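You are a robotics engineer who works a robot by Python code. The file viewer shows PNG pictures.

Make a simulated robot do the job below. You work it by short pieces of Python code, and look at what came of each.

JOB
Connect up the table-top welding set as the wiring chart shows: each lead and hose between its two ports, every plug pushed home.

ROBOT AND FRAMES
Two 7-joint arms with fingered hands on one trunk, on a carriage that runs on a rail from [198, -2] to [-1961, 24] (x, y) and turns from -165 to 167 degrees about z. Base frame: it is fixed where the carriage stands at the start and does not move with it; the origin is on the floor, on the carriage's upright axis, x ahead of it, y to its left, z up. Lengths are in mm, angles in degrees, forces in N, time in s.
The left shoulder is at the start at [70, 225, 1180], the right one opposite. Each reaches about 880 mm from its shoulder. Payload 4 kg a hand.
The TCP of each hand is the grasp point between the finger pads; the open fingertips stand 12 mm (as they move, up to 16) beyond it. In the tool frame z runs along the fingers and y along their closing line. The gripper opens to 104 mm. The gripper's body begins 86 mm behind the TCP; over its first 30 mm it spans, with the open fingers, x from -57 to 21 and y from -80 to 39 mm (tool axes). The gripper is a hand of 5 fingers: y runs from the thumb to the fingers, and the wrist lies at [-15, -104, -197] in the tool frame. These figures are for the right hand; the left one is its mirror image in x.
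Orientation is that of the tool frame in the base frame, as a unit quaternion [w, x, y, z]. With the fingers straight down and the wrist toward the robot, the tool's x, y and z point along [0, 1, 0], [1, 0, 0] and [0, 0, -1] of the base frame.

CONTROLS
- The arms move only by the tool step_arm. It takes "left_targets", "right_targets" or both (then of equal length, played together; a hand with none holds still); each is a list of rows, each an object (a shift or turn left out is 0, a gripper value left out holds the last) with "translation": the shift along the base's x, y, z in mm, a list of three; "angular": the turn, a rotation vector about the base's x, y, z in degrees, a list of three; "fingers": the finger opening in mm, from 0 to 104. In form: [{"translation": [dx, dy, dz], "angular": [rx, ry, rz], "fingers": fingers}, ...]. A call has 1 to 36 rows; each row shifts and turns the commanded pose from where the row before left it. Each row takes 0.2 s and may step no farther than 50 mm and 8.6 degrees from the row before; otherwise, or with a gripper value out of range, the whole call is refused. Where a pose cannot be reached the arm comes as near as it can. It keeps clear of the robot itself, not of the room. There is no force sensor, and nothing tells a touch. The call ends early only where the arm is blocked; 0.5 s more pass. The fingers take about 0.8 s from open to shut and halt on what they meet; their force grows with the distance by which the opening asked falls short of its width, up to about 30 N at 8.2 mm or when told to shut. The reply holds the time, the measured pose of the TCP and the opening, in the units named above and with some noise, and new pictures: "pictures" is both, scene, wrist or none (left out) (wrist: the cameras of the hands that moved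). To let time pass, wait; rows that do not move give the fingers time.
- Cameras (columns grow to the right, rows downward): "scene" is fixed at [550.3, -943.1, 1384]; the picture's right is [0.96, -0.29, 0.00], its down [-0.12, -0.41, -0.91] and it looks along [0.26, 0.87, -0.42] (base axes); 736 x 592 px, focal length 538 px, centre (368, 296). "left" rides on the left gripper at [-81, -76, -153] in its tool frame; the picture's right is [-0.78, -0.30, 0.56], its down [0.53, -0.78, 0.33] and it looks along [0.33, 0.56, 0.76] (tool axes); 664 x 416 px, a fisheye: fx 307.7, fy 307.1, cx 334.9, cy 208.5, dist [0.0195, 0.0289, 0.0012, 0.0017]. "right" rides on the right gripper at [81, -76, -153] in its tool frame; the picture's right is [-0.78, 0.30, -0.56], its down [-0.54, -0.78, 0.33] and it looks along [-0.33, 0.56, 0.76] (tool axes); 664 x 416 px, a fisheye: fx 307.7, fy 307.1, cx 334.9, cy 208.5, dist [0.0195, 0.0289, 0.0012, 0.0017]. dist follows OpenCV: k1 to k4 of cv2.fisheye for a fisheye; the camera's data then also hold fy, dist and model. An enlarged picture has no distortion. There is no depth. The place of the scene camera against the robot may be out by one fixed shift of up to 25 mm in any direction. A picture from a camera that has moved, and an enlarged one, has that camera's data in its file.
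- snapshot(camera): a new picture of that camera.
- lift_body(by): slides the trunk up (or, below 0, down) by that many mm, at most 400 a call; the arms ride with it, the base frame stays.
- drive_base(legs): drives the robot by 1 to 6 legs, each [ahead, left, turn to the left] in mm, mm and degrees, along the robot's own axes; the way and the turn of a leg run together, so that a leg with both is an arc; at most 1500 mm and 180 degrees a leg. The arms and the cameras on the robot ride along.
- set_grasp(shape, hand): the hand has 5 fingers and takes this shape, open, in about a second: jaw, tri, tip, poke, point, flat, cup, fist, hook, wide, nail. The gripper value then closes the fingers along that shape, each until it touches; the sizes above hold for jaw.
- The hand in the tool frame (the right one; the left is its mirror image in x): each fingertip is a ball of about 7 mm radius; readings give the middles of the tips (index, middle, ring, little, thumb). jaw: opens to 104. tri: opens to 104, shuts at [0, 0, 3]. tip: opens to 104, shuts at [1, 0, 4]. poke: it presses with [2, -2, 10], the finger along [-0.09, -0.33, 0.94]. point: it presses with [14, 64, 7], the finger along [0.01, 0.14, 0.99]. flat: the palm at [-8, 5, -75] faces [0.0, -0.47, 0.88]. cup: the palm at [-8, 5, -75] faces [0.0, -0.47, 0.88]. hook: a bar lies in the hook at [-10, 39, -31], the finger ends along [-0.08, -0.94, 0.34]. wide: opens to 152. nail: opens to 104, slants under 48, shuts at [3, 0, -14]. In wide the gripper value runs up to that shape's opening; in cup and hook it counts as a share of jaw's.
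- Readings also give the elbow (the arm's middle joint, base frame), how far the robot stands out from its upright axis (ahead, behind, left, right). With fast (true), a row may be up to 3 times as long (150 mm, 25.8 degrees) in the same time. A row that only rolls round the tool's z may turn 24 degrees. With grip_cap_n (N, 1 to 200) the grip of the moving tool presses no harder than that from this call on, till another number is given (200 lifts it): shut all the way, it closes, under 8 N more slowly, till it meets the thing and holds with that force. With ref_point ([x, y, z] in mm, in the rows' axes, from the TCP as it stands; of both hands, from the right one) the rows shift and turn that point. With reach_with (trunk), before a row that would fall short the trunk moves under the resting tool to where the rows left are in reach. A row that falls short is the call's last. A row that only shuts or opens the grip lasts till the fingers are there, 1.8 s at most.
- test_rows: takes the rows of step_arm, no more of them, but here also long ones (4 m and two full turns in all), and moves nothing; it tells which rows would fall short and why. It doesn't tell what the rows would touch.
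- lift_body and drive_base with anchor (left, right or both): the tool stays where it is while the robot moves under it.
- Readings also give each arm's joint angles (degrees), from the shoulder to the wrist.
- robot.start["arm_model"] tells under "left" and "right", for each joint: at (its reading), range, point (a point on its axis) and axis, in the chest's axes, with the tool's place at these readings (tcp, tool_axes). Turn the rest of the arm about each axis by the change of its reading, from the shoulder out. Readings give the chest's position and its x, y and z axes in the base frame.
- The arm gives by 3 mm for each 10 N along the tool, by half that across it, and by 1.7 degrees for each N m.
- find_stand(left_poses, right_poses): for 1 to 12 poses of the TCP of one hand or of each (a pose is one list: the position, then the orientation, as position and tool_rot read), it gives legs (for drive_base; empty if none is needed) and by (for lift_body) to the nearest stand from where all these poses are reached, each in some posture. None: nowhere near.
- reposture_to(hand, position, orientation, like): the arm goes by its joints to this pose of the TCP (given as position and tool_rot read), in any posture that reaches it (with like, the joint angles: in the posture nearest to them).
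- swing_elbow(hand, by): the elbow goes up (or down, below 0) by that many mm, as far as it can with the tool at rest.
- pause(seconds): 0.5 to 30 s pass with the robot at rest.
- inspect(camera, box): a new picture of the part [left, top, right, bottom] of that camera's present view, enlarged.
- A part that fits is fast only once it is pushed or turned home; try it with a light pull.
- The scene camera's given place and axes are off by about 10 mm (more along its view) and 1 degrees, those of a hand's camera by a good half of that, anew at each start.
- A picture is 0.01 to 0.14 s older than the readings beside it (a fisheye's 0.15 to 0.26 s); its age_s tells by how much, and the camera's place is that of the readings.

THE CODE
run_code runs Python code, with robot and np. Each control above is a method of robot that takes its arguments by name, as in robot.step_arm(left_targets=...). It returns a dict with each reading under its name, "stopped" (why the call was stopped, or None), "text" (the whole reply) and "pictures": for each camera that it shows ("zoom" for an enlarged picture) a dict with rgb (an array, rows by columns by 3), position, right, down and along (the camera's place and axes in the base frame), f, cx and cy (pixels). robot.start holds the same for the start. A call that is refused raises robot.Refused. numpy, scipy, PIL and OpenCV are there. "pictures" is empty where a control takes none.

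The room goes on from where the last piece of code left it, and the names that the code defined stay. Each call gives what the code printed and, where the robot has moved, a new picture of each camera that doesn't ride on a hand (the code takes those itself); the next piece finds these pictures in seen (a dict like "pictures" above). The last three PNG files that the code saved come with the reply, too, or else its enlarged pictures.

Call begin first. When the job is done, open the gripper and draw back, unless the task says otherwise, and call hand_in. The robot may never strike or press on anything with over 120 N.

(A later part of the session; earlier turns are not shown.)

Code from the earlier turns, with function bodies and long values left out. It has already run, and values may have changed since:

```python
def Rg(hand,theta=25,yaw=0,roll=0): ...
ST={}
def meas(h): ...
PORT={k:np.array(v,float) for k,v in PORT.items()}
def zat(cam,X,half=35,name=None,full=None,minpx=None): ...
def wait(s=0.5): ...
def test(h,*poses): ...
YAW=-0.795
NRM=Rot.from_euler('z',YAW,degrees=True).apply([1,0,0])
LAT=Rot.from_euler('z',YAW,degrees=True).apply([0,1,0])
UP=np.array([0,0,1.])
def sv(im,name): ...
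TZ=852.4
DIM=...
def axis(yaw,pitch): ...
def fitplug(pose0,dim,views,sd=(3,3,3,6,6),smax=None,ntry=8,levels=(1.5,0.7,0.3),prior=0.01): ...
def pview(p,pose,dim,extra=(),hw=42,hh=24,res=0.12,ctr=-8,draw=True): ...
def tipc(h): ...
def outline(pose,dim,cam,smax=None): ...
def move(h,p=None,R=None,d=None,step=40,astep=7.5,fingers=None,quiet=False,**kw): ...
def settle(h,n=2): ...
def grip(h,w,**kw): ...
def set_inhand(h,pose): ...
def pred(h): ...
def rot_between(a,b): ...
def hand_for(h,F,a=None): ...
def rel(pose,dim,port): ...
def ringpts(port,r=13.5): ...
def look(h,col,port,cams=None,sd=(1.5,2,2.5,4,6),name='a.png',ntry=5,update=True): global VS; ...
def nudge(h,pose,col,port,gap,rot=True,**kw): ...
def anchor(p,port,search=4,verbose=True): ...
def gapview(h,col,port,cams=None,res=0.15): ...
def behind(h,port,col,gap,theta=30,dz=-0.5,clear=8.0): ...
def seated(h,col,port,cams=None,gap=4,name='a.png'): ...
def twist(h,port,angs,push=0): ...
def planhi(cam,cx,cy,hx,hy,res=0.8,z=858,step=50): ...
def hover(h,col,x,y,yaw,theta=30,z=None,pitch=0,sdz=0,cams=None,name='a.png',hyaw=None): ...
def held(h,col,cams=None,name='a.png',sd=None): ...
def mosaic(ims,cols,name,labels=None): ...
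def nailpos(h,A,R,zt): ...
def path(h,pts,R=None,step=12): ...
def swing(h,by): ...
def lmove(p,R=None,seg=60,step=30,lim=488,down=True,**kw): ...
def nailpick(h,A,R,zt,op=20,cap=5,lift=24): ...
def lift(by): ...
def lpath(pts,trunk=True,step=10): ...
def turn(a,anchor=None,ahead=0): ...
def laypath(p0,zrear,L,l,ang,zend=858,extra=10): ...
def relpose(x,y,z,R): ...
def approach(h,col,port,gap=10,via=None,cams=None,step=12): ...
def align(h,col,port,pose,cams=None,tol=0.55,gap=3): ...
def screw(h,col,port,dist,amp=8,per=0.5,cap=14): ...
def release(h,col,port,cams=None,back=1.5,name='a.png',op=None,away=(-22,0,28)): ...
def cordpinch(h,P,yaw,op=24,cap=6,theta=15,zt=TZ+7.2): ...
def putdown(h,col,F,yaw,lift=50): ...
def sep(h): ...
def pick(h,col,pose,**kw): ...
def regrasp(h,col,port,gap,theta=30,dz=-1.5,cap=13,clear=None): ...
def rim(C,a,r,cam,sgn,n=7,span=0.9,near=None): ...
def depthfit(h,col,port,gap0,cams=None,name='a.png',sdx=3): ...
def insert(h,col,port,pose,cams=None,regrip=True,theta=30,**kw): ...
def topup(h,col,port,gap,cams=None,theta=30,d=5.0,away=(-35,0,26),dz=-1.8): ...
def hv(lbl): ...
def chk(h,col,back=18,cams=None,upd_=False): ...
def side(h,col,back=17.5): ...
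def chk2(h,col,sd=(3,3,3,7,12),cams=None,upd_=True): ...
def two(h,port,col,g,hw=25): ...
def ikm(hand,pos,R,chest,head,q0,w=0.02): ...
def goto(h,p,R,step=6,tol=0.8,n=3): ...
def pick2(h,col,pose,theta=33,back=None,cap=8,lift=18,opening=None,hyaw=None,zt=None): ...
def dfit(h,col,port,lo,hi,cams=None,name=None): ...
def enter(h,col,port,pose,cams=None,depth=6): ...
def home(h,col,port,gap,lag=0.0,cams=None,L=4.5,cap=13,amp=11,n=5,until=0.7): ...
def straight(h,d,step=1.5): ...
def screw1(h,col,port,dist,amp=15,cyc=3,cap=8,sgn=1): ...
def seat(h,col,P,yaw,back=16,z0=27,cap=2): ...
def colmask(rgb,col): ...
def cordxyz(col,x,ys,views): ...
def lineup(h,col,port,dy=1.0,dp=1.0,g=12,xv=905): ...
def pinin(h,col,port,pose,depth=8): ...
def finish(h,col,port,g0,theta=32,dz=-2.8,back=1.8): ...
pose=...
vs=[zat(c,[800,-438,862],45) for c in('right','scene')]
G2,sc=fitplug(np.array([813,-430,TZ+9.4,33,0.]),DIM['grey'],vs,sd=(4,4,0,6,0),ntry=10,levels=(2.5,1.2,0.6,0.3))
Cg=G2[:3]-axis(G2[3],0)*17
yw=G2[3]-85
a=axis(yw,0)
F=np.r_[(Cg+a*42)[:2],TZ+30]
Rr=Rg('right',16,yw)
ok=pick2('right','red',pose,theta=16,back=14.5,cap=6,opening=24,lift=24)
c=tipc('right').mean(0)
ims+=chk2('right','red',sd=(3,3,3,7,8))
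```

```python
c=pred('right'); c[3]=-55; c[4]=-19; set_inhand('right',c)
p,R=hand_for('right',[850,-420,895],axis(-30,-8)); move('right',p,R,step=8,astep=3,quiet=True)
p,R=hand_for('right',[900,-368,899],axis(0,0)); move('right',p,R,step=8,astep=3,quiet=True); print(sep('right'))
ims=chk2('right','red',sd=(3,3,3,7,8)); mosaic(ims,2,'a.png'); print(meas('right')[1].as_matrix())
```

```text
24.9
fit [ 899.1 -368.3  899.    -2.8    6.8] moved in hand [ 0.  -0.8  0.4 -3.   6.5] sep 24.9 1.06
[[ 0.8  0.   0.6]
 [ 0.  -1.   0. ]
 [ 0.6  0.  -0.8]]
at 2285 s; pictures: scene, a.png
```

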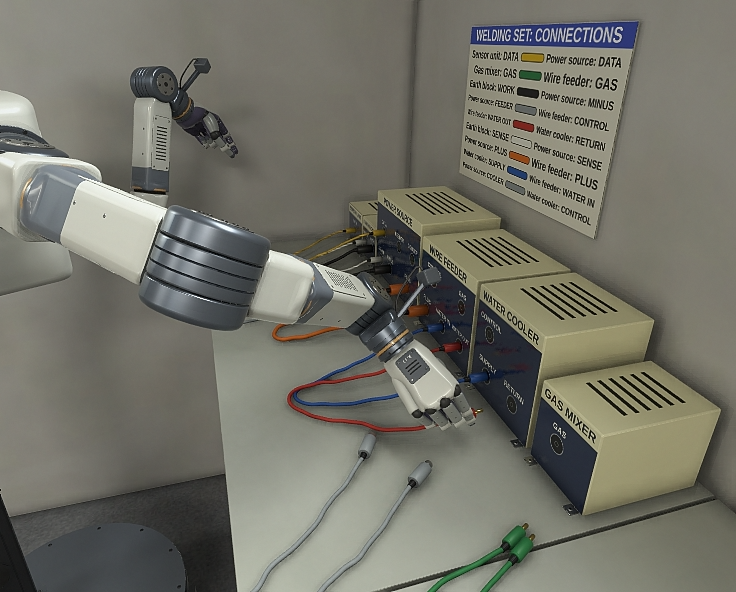

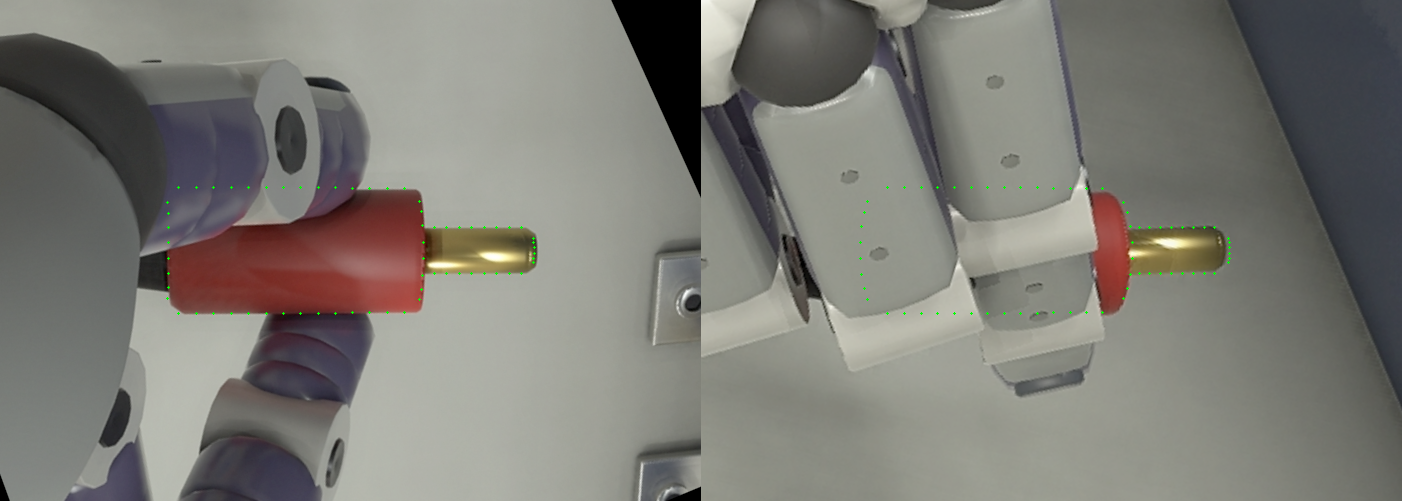

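```python
pose=lineup('right','red','wc_ret',dy=0,dp=1.0,g=9)
r=rel(pose,DIM['red'],'wc_ret')
if np.hypot(r[1],r[2])<0.9 and sep('right')>20: pinin('right','red','wc_ret',pose)
```

```text
ring right [-0.4 -0.8] 0.81; ring scene [-0.3 -0.2] 0.95; pred [-9.5  0.6 -0.1  0.   1.1] seen [gap,left,up,yaw,pitch] [-10.    0.3   0.6   1.    5. ] score 0.97
ring right [-0.7 -0.9] 0.59; ring scene [-0.3 -0.2] 0.95; pred [-10.   -1.    1.5   0.3   0.1] seen [gap,left,up,yaw,pitch] [-9.5  1.2  0.8  0.1  1.3] score 0.88
ring right [-1.2 -1.7] 0.46; ring scene [-0.2 -0.1] 0.9; pred [-6.1  0.3  0.1 -0.   1.3] seen [gap,left,up,yaw,pitch] [-7.8 -0.5  1.2  0.8  3.3] score 0.9
ring right [-1.3 -0.8] 0.3; ring scene [-0.2  0. ] 0.9; pred [-8.3 -1.   0.4 -0.3  0.2] seen [gap,left,up,yaw,pitch] [-7.6 -0.6  0.5 -0.4  0.4] score 0.97
ring right [-1.4 -0.1] 0.33; ring scene [-0.2 -0.1] 0.94; pred [-9.8  2.2 -1.2 -0.4  0.4] seen [gap,left,up,yaw,pitch] [-8.2  0.7 -0.5 -0.5  0.7] score 0.98
sep 24.9
moved [ 7.3 -2.1  0.8] sep 24.9
moved [ 7.7 -1.5 -0.1] sep 23.9
at 2303 s; pictures: scene, a.png, b.png
```

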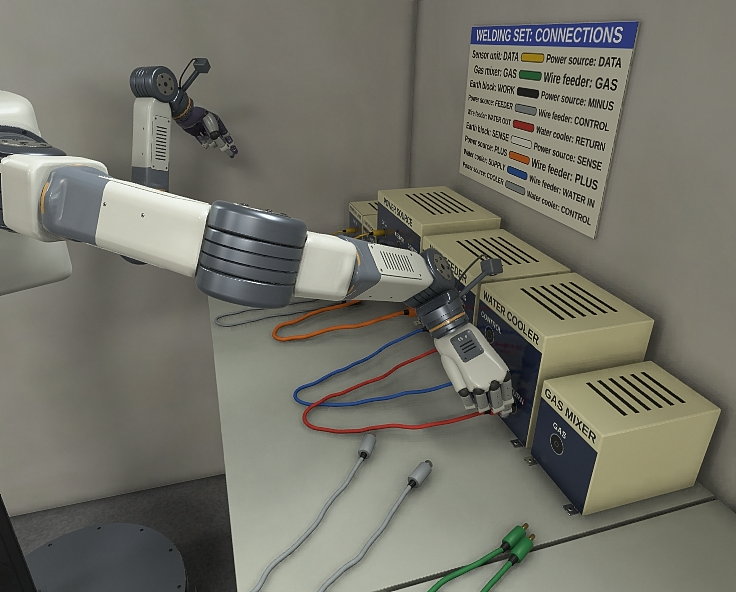

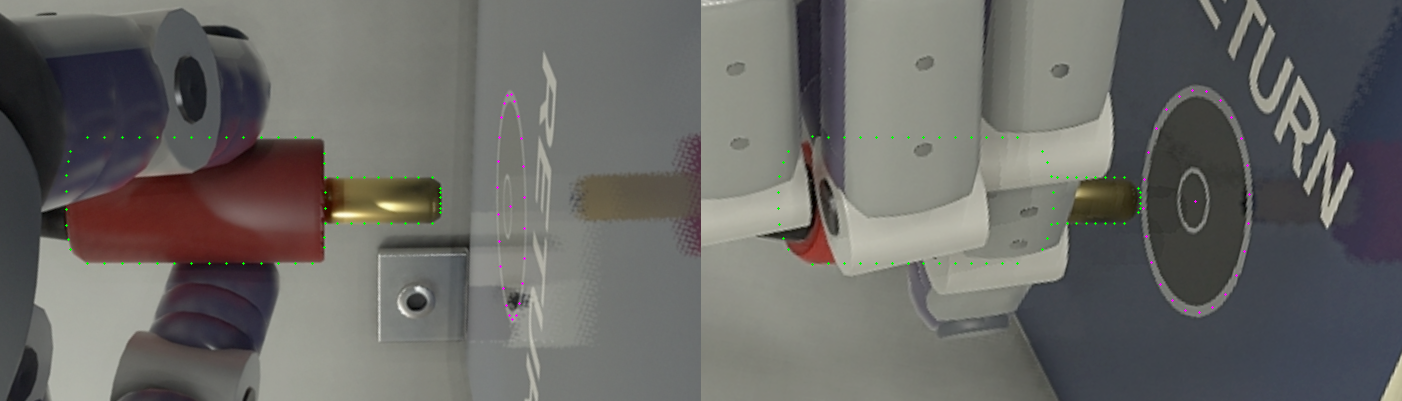

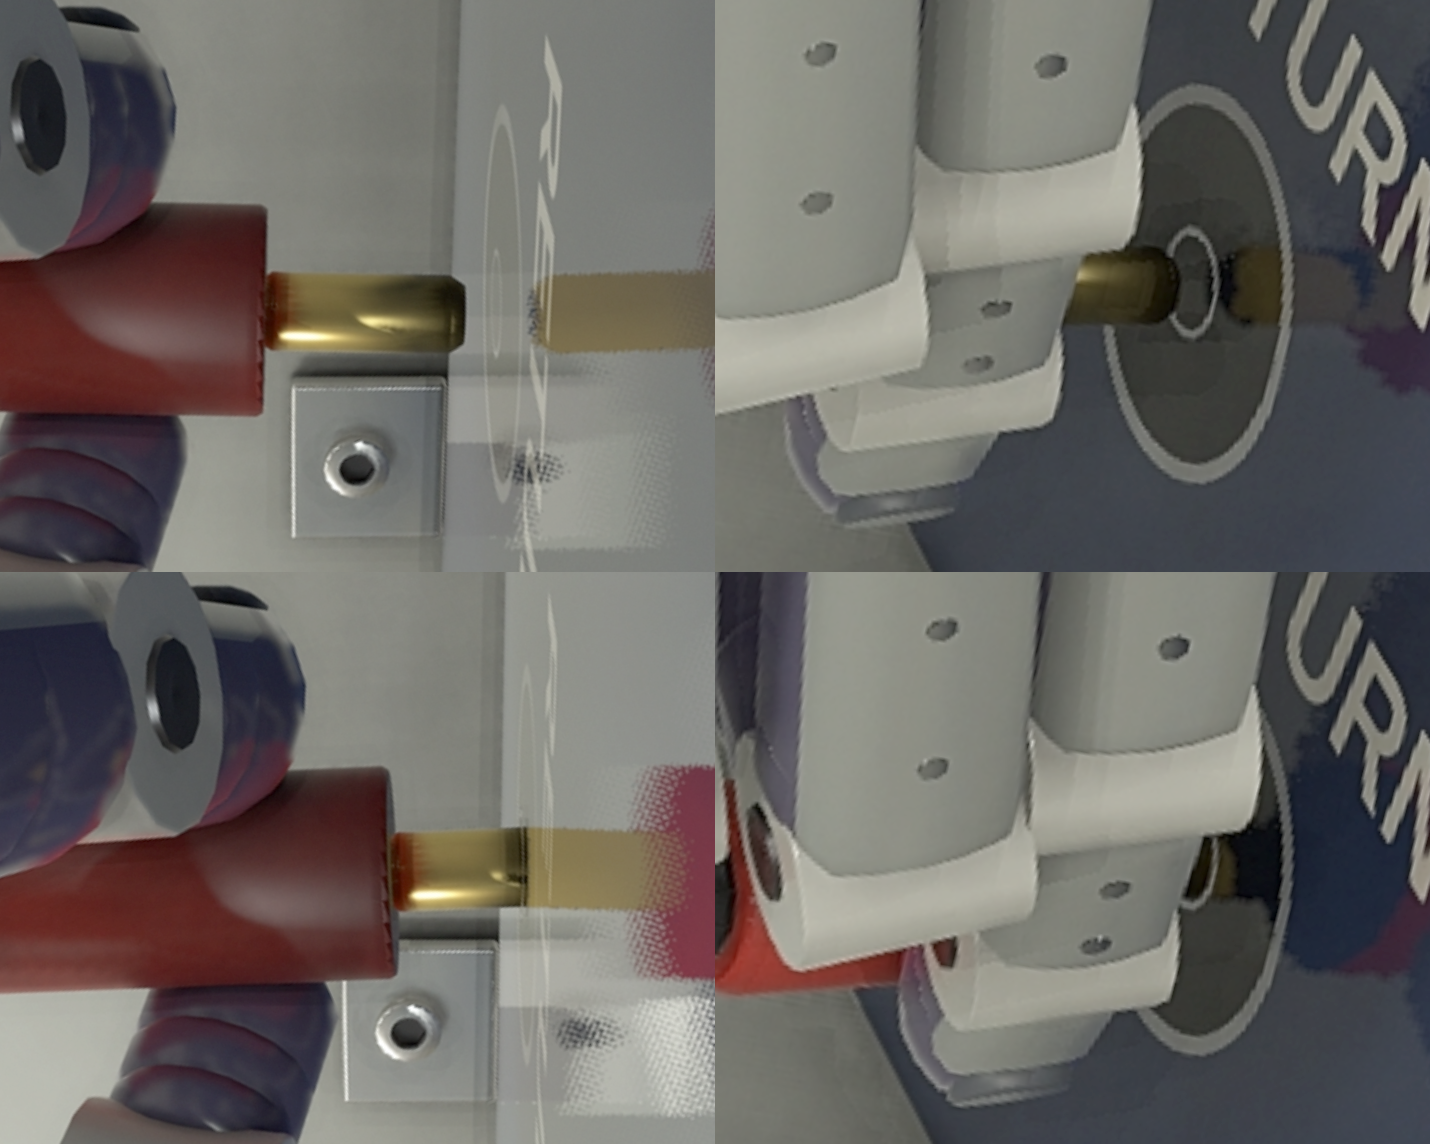

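```python
screw1('right','red','wc_ret',3.5,cap=9); ims=two('right','wc_ret','red',16); p,R=meas('right'); print(p+R.apply([81,-76,-153]))
ims.append(zat('scene',p+R.apply([81,-76,-153]),60)['rgb']); mosaic(ims,2,'a.png')
```

```text
screw 3.5 hand moved [5.  1.5 0.2] sep 24.2
[ 962.4 -292.4 1070.6]
at 2308 s; pictures: scene, a.png
```

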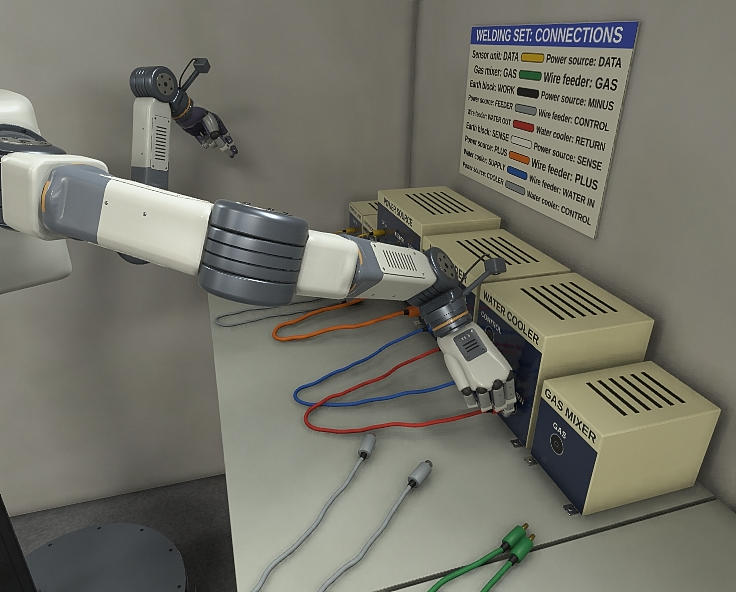

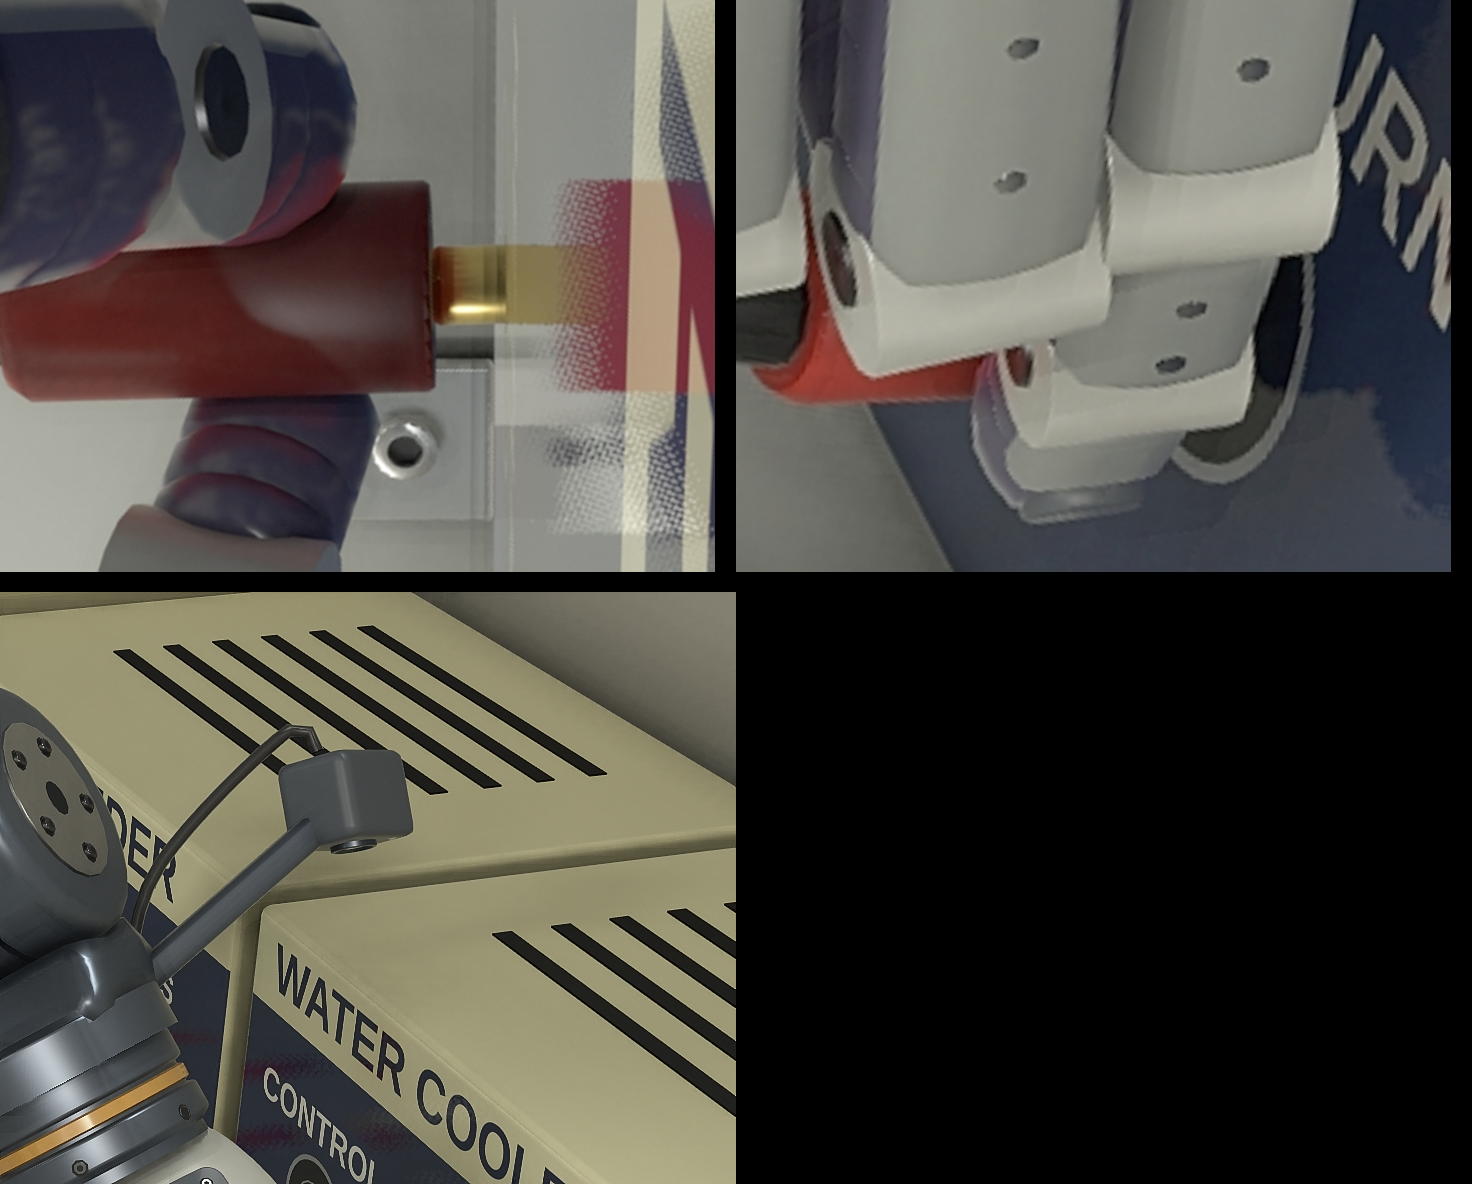

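```python
gap=finish('right','red','wc_ret',5.3)
```

```text
moved [-1.1  0.   0.4] sep 26.1
width 27.9 [[0.1, 21.5, 3.9], [0.1, -21.9, 3.2]]
width 26.6 [[0.1, 21.5, 3.9], [1.3, -20.6, 3.0]]
regrasp err [-1.  -0.8  0.4]
width 10.2 [[1.9, 12.0, 4.6], [-0.6, -12.8, 3.2]]
24.8
wc_ret gap 5.1 yaw 0.5 pitch -0.5 score 4.0
screw 8.600000000000001 hand moved [ 5.  -0.3  1.5] w 10.6
wc_ret gap -0.3 yaw 1.5 pitch 4.0 score 3.2
  lag 3.2 sep 24.2
screw 1.0 hand moved [ 0.5 -0.1 -0.7] w 11.1
width 30.2 [[0.0, 22.2, 4.1], [1.2, -22.6, 3.1]]
wc_ret gap -0.4 yaw -0.5 pitch -0.5 score 3.6
at 2340 s; pictures: scene, a.png, b.png
```

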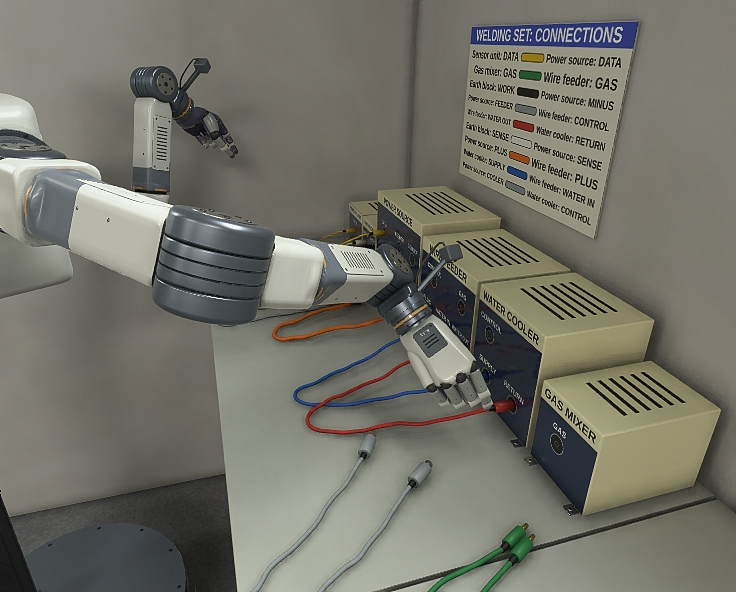

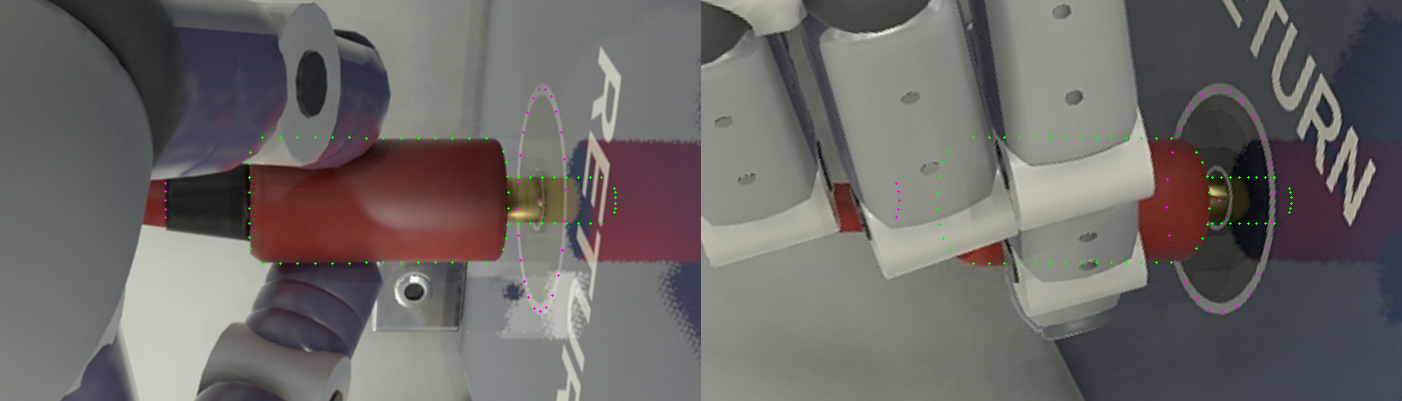

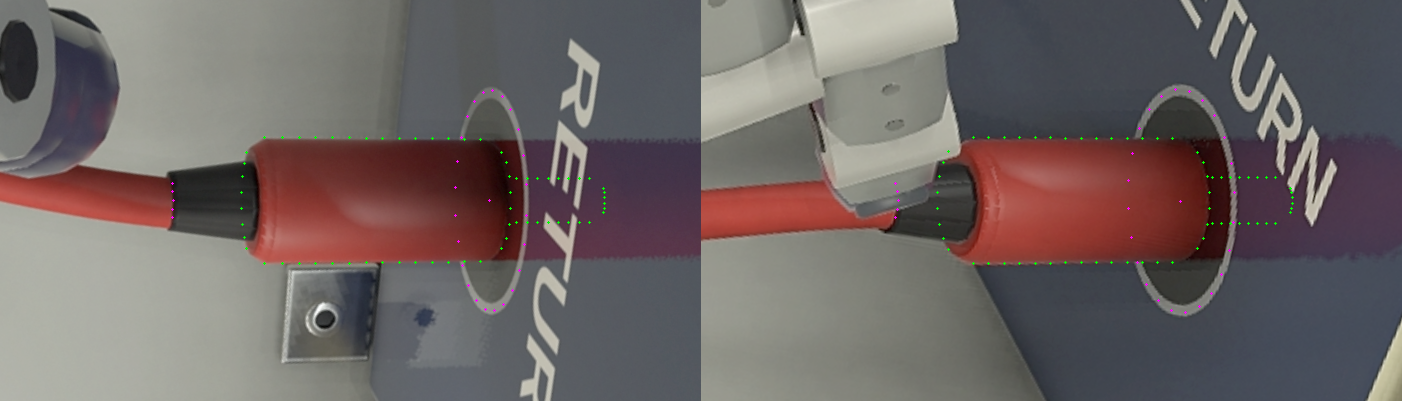

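```python
R=Rg('right',30,0)
print(test('right',([850,-330,1010],R),([820,-100,1020],R),([810,110,980],R),([846,112,865],R),([846,160,865],R),([943,133,975],R),([943,133,975],Rg('right',30,0,-11))))
move('right',[850,-330,1010],R,step=25,quiet=True); move('right',[820,-100,1020],R,step=30,quiet=True); move('right',[790,90,980],R,step=30); wait(); print(ST['right_joint angles'])
im=planhi('right',830,130,140,120,0.4,z=860,step=20); sv(im,'a.png'); zat('scene',[760,100,870],220,'b.png');
```

```text
every row is in reach
right at [791.   89.8 979.8] err [ 1.  -0.2 -0.2] [0.1 0.3 0. ] w 30.2  
[102.9, 13.8, -120.2, 88.7, -97.5, 104.5, 15.5]
at 2346 s; pictures: scene, a.png, b.png
```

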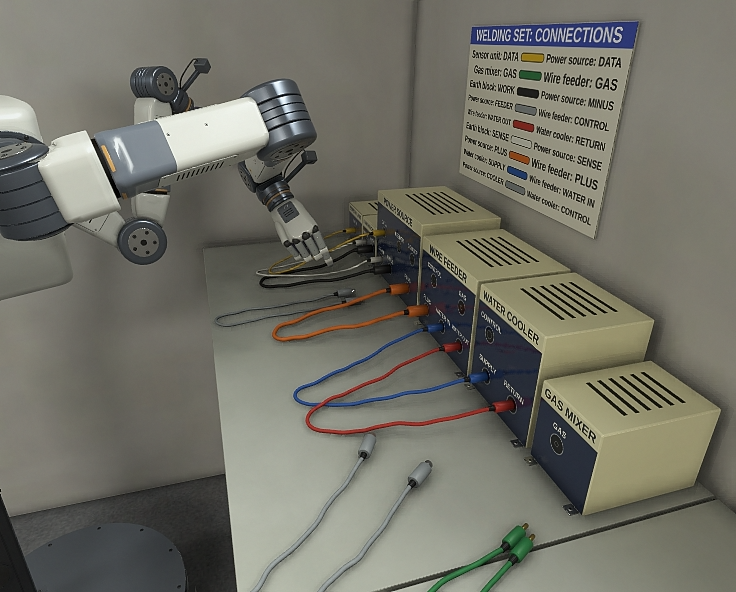

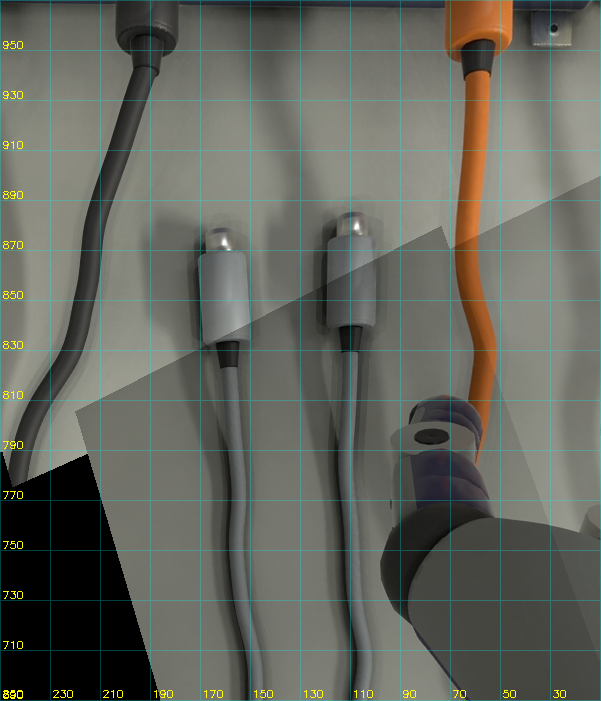

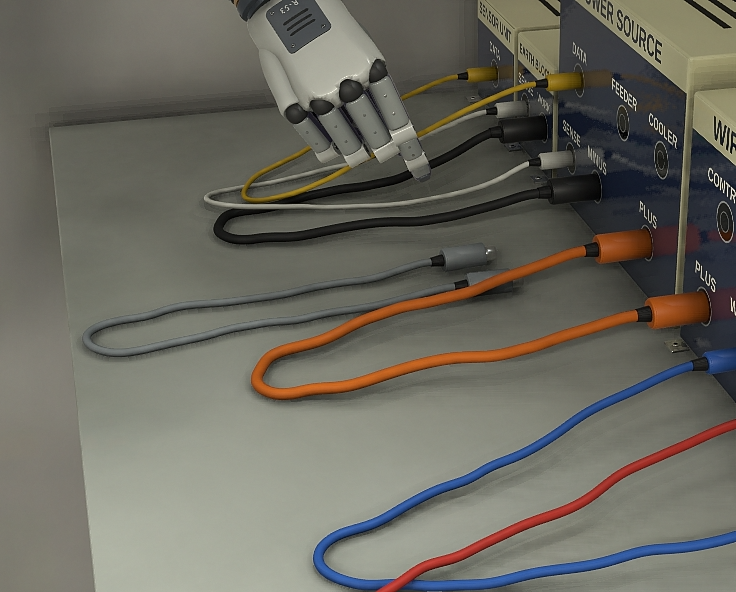

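```python
pose=hover('right','grey',872,110,0,theta=33,name='b.png')
ok=pick2('right','grey',pose,theta=33,back=21,cap=9,opening=28,lift=45)
if ok:
    ims=chk2('right','grey',sd=(2,2,2,4,6)); mosaic(ims,2,'a.png')
```

```text
grey [872.5 109.8 861.8  -0.5   0. ] score 0.78
at grasp, err [ 0.9 -1.1  1.1]
width 23.5 [[0.4, 17.2, 3.2], [1.1, -18.2, 2.4]]
width 20.2 [[0.8, 12.9, 2.7], [1.6, -15.5, 2.0]]
lifted; sep 30.2 True
fit [871.6 109.9 907.5  -2.6   1.1] moved in hand [-2.   2.3  0.8 -2.1  1.1] sep 31.2 0.65
at 2361 s; pictures: scene, b.png, a.png
```

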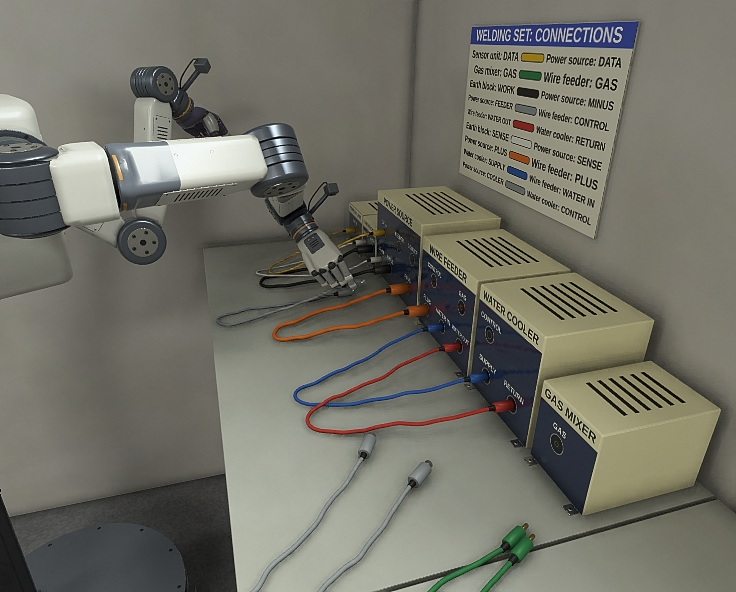

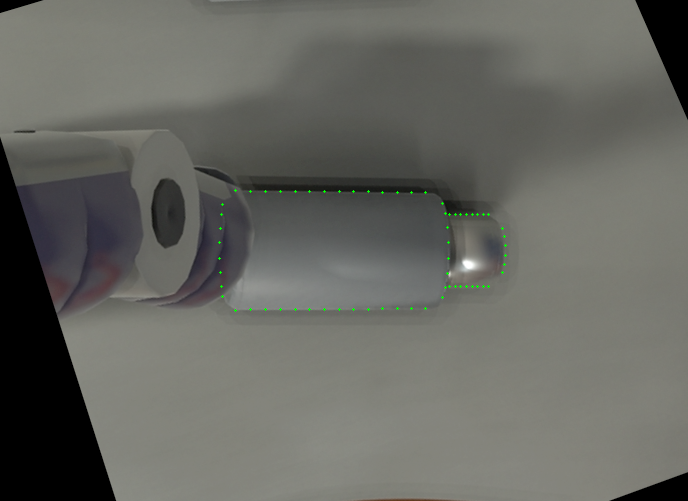

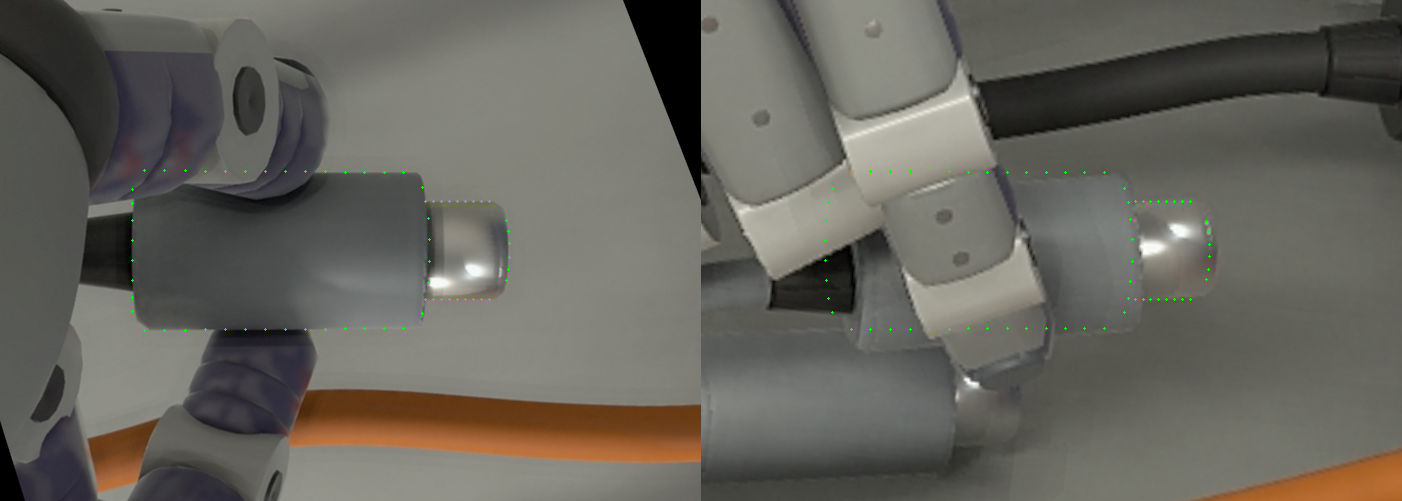

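```python
move('right',[850,100,985],step=10,quiet=True); print(sep('right'))
move('right',[860,20,995],Rg('right',33,-5),step=10,quiet=True); print(sep('right'))
move('right',[885,-60,980],Rg('right',33,-2),step=10,quiet=True); print(sep('right'))
c=pred('right'); c[4]+=5; set_inhand('right',c)
ims=chk2('right','grey',sd=(2,2,2.5,5,8)); mosaic(ims,2,'a.png'); zat('scene',[760,50,900],230,'b.png');
```

```text
30.4
30.4
30.4
fit [904.1 -59.4 986.3  -1.5  17.1] moved in hand [ 0.5 -1.8  5.3  2.4 10.6] sep 31.4 0.91
at 2369 s; pictures: scene, a.png, b.png
```

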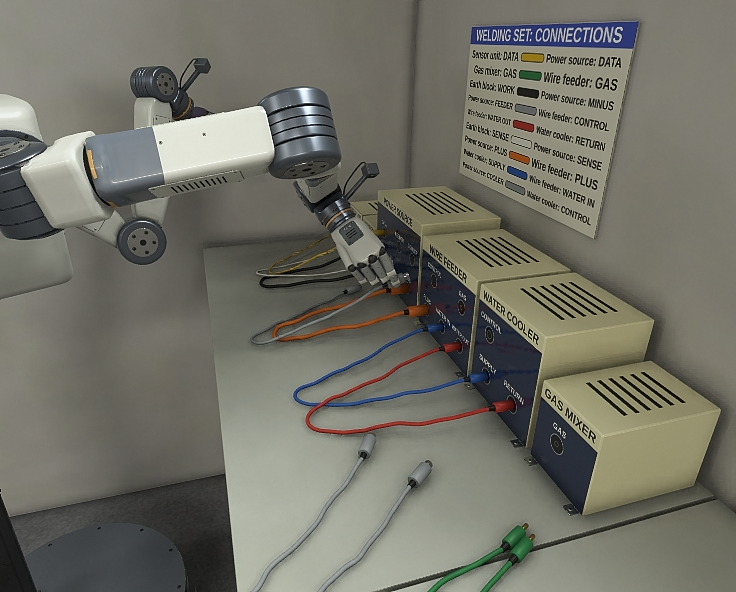

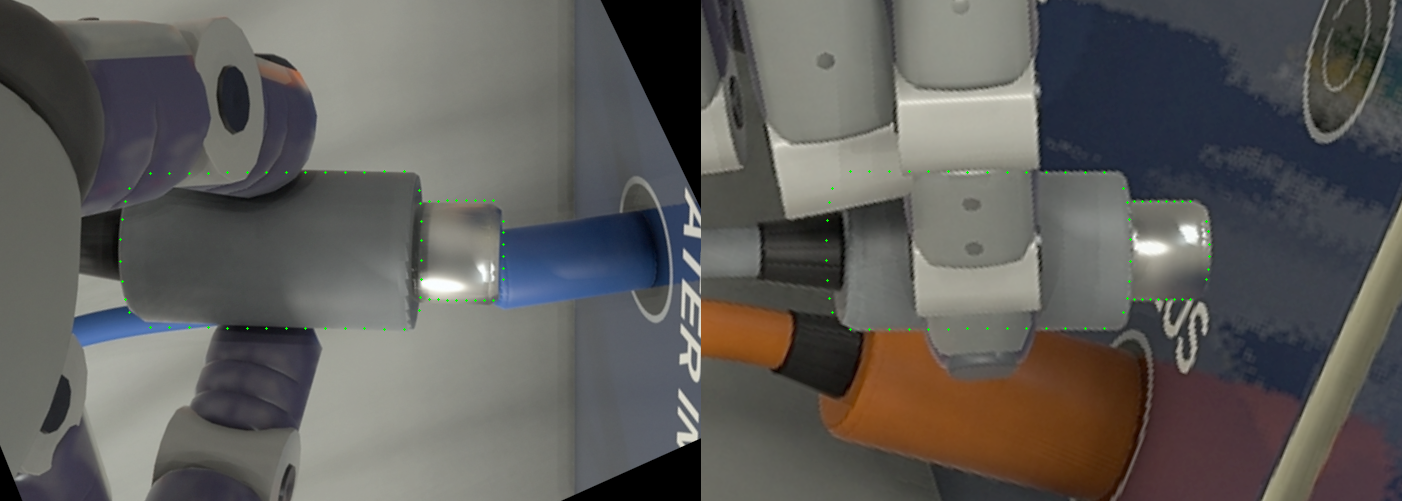

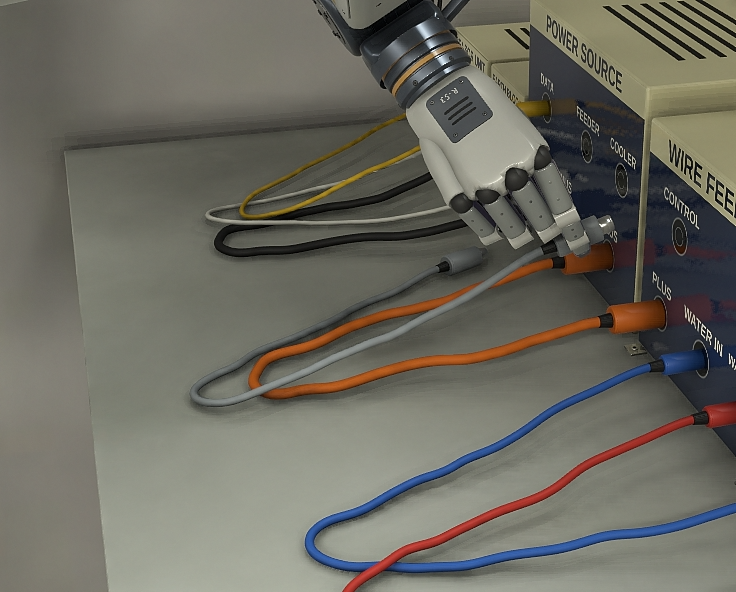

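```python
grip('right',0,grip_cap_n=14); print(sep('right'))
a=axis(YAW,0); p,R=hand_for('right',PORT['wf_ctrl']-NRM*(10.3+26),a)
move('right',p-[12,0,0],R,step=6,astep=2.5,quiet=True); move('right',p,R,step=6,quiet=True); settle('right',3); print(sep('right'),ST['right_joint angles'])
pose=look('right','grey','wf_ctrl',sd=(2,2,2.5,4,6),ntry=10)
```

```text
width 16.9 [[-0.7, 14.1, 3.9], [1.1, -16.1, 2.6]]
30.200000000000003
29.5 [102.5, 33.0, -122.5, 77.0, -101.5, 97.2, -17.1]
ring right [-2.  -0.4] 0.44; ring scene [-0.2 -0.1] 0.95; pred [-26.1  -0.4  -0.8   0.3   0.5] seen [gap,left,up,yaw,pitch] [-27.    1.6   2.4   1.2   7.8] score 1.01
at 2374 s; pictures: scene, a.png
```

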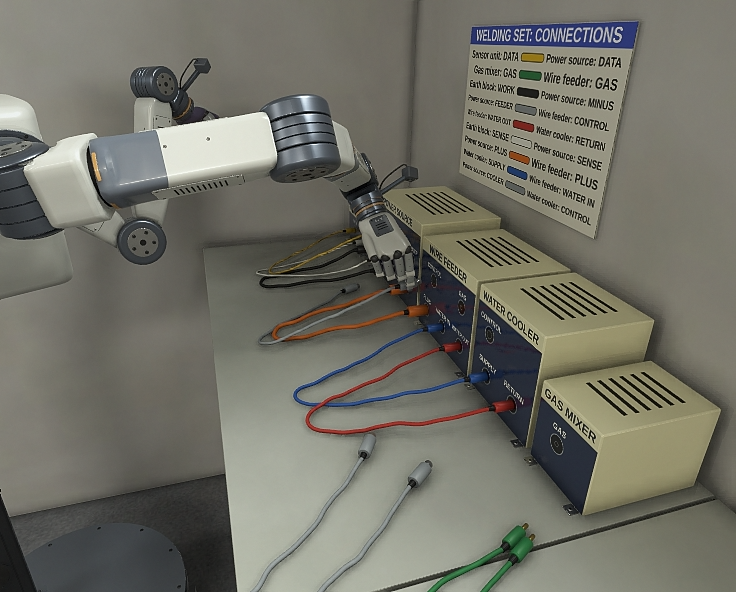

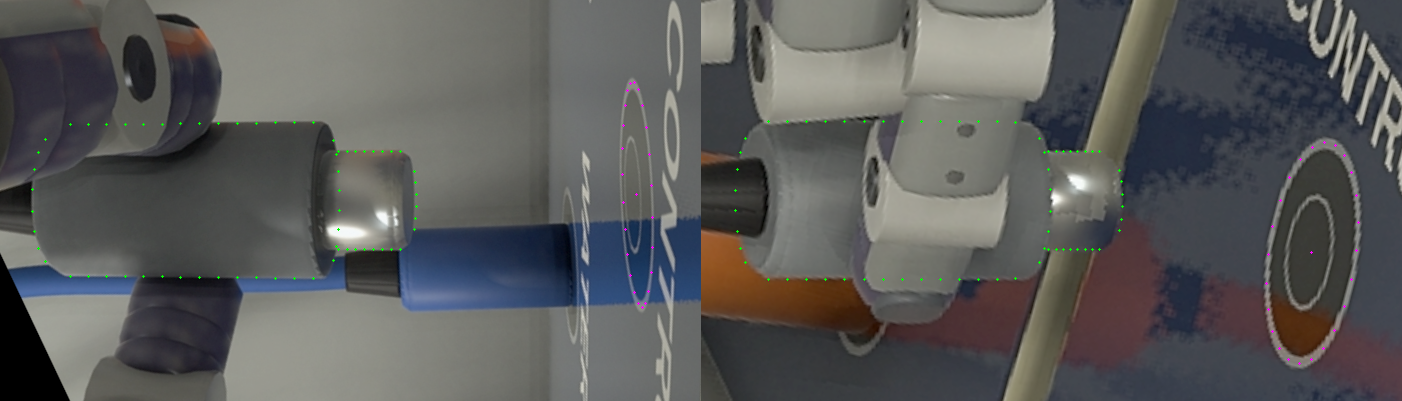

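```python
for k in range(3):
    nudge('right',pose,'grey','wf_ctrl',22,rot=False); settle('right',3)
    pose=look('right','grey','wf_ctrl',sd=(1.2,1.2,1.2,2,3),ntry=5); r=rel(pose,DIM['grey'],'wf_ctrl')
    if np.hypot(r[1],r[2])<0.7: break
straight('right',NRM*(-r[0]-3)-LAT*r[1]-UP*r[2],3)
def sideonly(h,col,port,sd=(1.2,0.01,1.5,0.01,3)):
    p0=pred(h); vs=[anchor(zat('scene',PORT[port]-NRM*15,40),port)]
    T=p0[:3]+axis(*p0[3:5])*DIM[col][3]; p0[:3]-=LAT*((T-PORT[port])@LAT)
    ps,s=fitplug(p0,DIM[col],vs,sd=sd,ntry=6); print('side view',rel(ps,DIM[col],port),round(s,2))
    return ps,pview(vs[0],ps,DIM[col],ringpts(port),hw=28,hh=20,res=0.07,ctr=0)
ps,im=sideonly('right','grey','wf_ctrl'); mosaic([im]+two('right','wf_ctrl','grey',13)[:1],2,'b.png')
```

```text
ring right [-1.3 -0.9] 0.37; ring scene [-0.2 -0.1] 0.94; pred [-22.   -0.2  -0.2   1.2   7.8] seen [gap,left,up,yaw,pitch] [-22.4  -1.4  -1.   -1.3   7.6] score 1.03
ring right [ 0.5 -1.6] 0.51; ring scene [-0.1 -0. ] 0.94; pred [-21.1   1.3   1.2  -1.3   7.6] seen [gap,left,up,yaw,pitch] [-22.   -0.3   0.3  -1.5   8.2] score 1.03
moved [18.  -1.6 -0.8] sep 29.1
ring scene [-0.1 -0.1] 0.74; side view [-3.2  0.   1.3 -1.5  9. ] 0.85
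at 2381 s; pictures: scene, a.png, b.png
```

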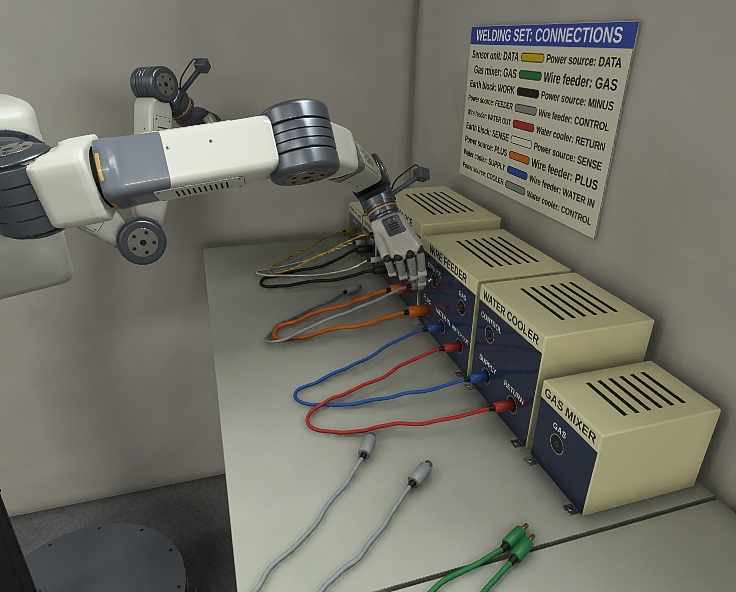

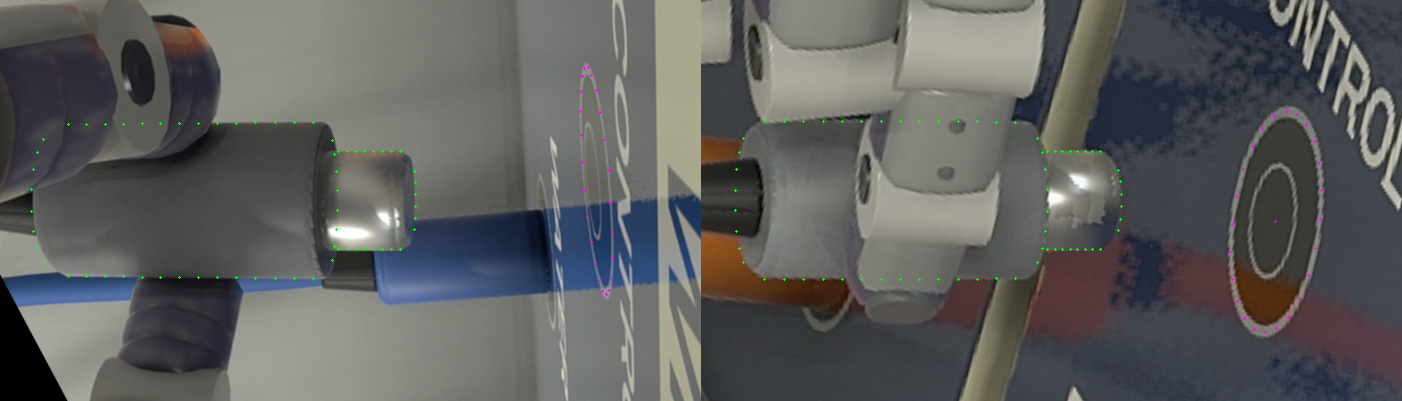

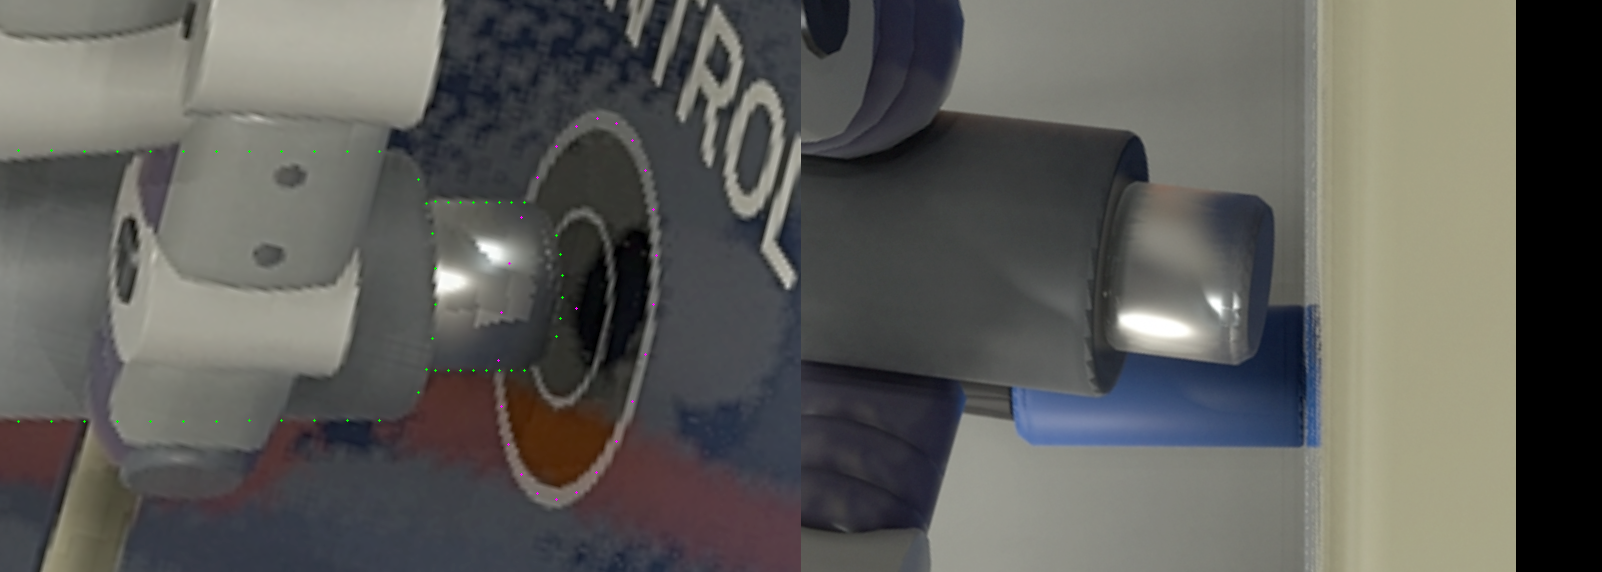

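```python
straight('right',[0,0,-1.2]); straight('right',NRM*7.5,1.2)
ims=two('right','wf_ctrl','grey',13); mosaic(ims,2,'b.png')
```

```text
moved [-0.7  0.3 -0.6] sep 29.1
moved [ 7.2  1.8 -0.4] sep 27.1
at 2385 s; pictures: scene, b.png
```

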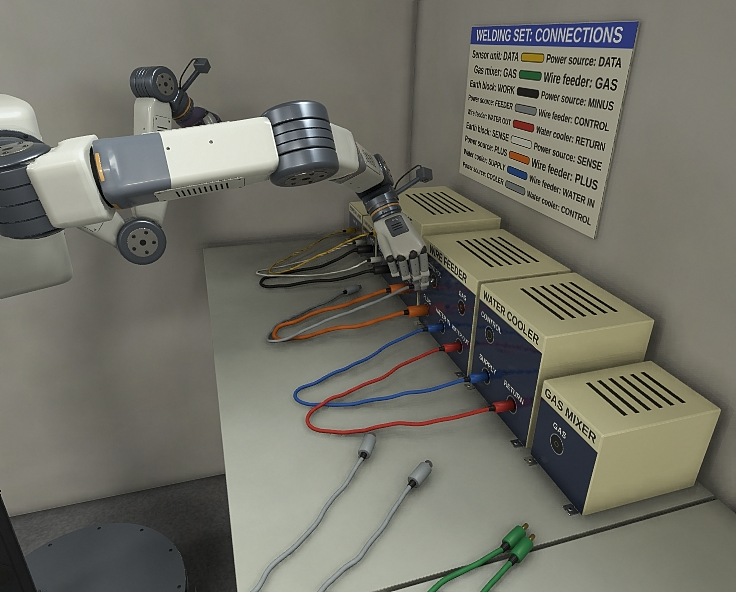

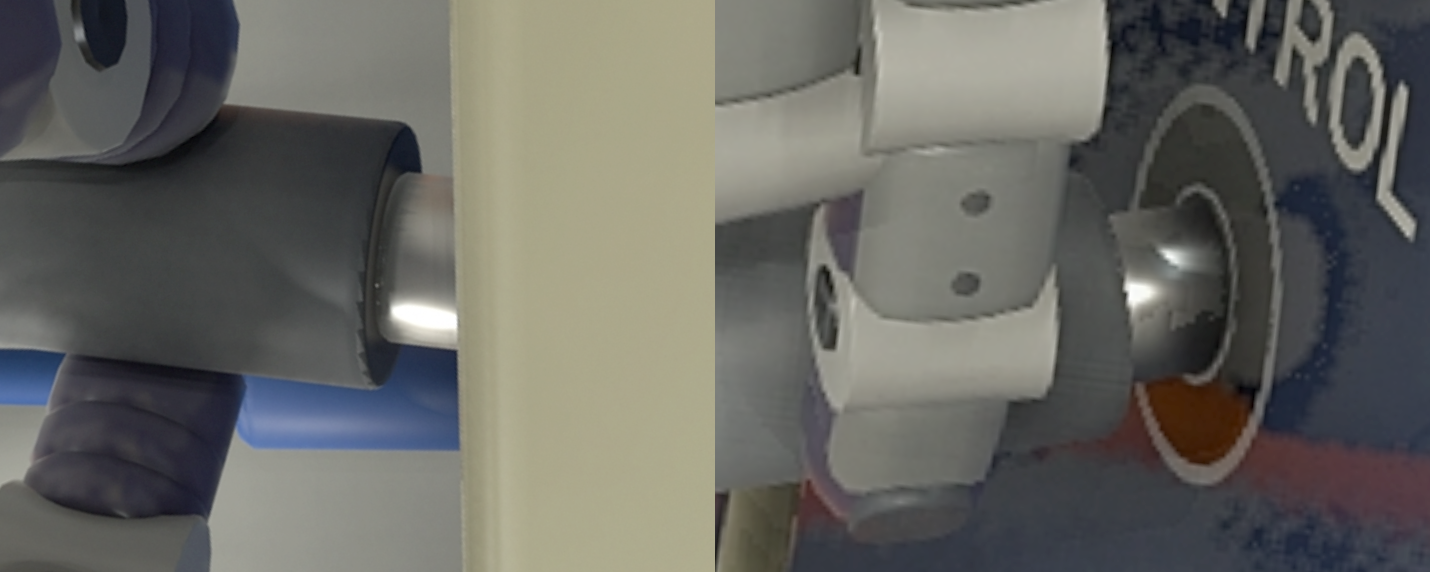

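```python
straight('right',NRM*1.5+[0,-0.4,4.3],1.0); ims=two('right','wf_ctrl','grey',13)[1:]
set_inhand('right',np.r_[PORT['wf_ctrl']-NRM*8,YAW,0])
screw('right','grey','wf_ctrl',3.5,per=3.5/16+1e-6,amp=8,cap=14); ims+=two('right','wf_ctrl','grey',13)[1:]; mosaic(ims,2,'b.png'); print(sep('right'))
g,im=dfit('right','grey','wf_ctrl',1,9,cams=['scene'],name='a.png')
```

```text
moved [ 0.5 -2.8  5.1] sep 27.6
screw 3.5 hand moved [ 3.8  0.9 -0.9] w 15.1
27.4
wf_ctrl gap 6.1 yaw 4.0 pitch 0.0 score 0.9
at 2392 s; pictures: scene, b.png, a.png
```

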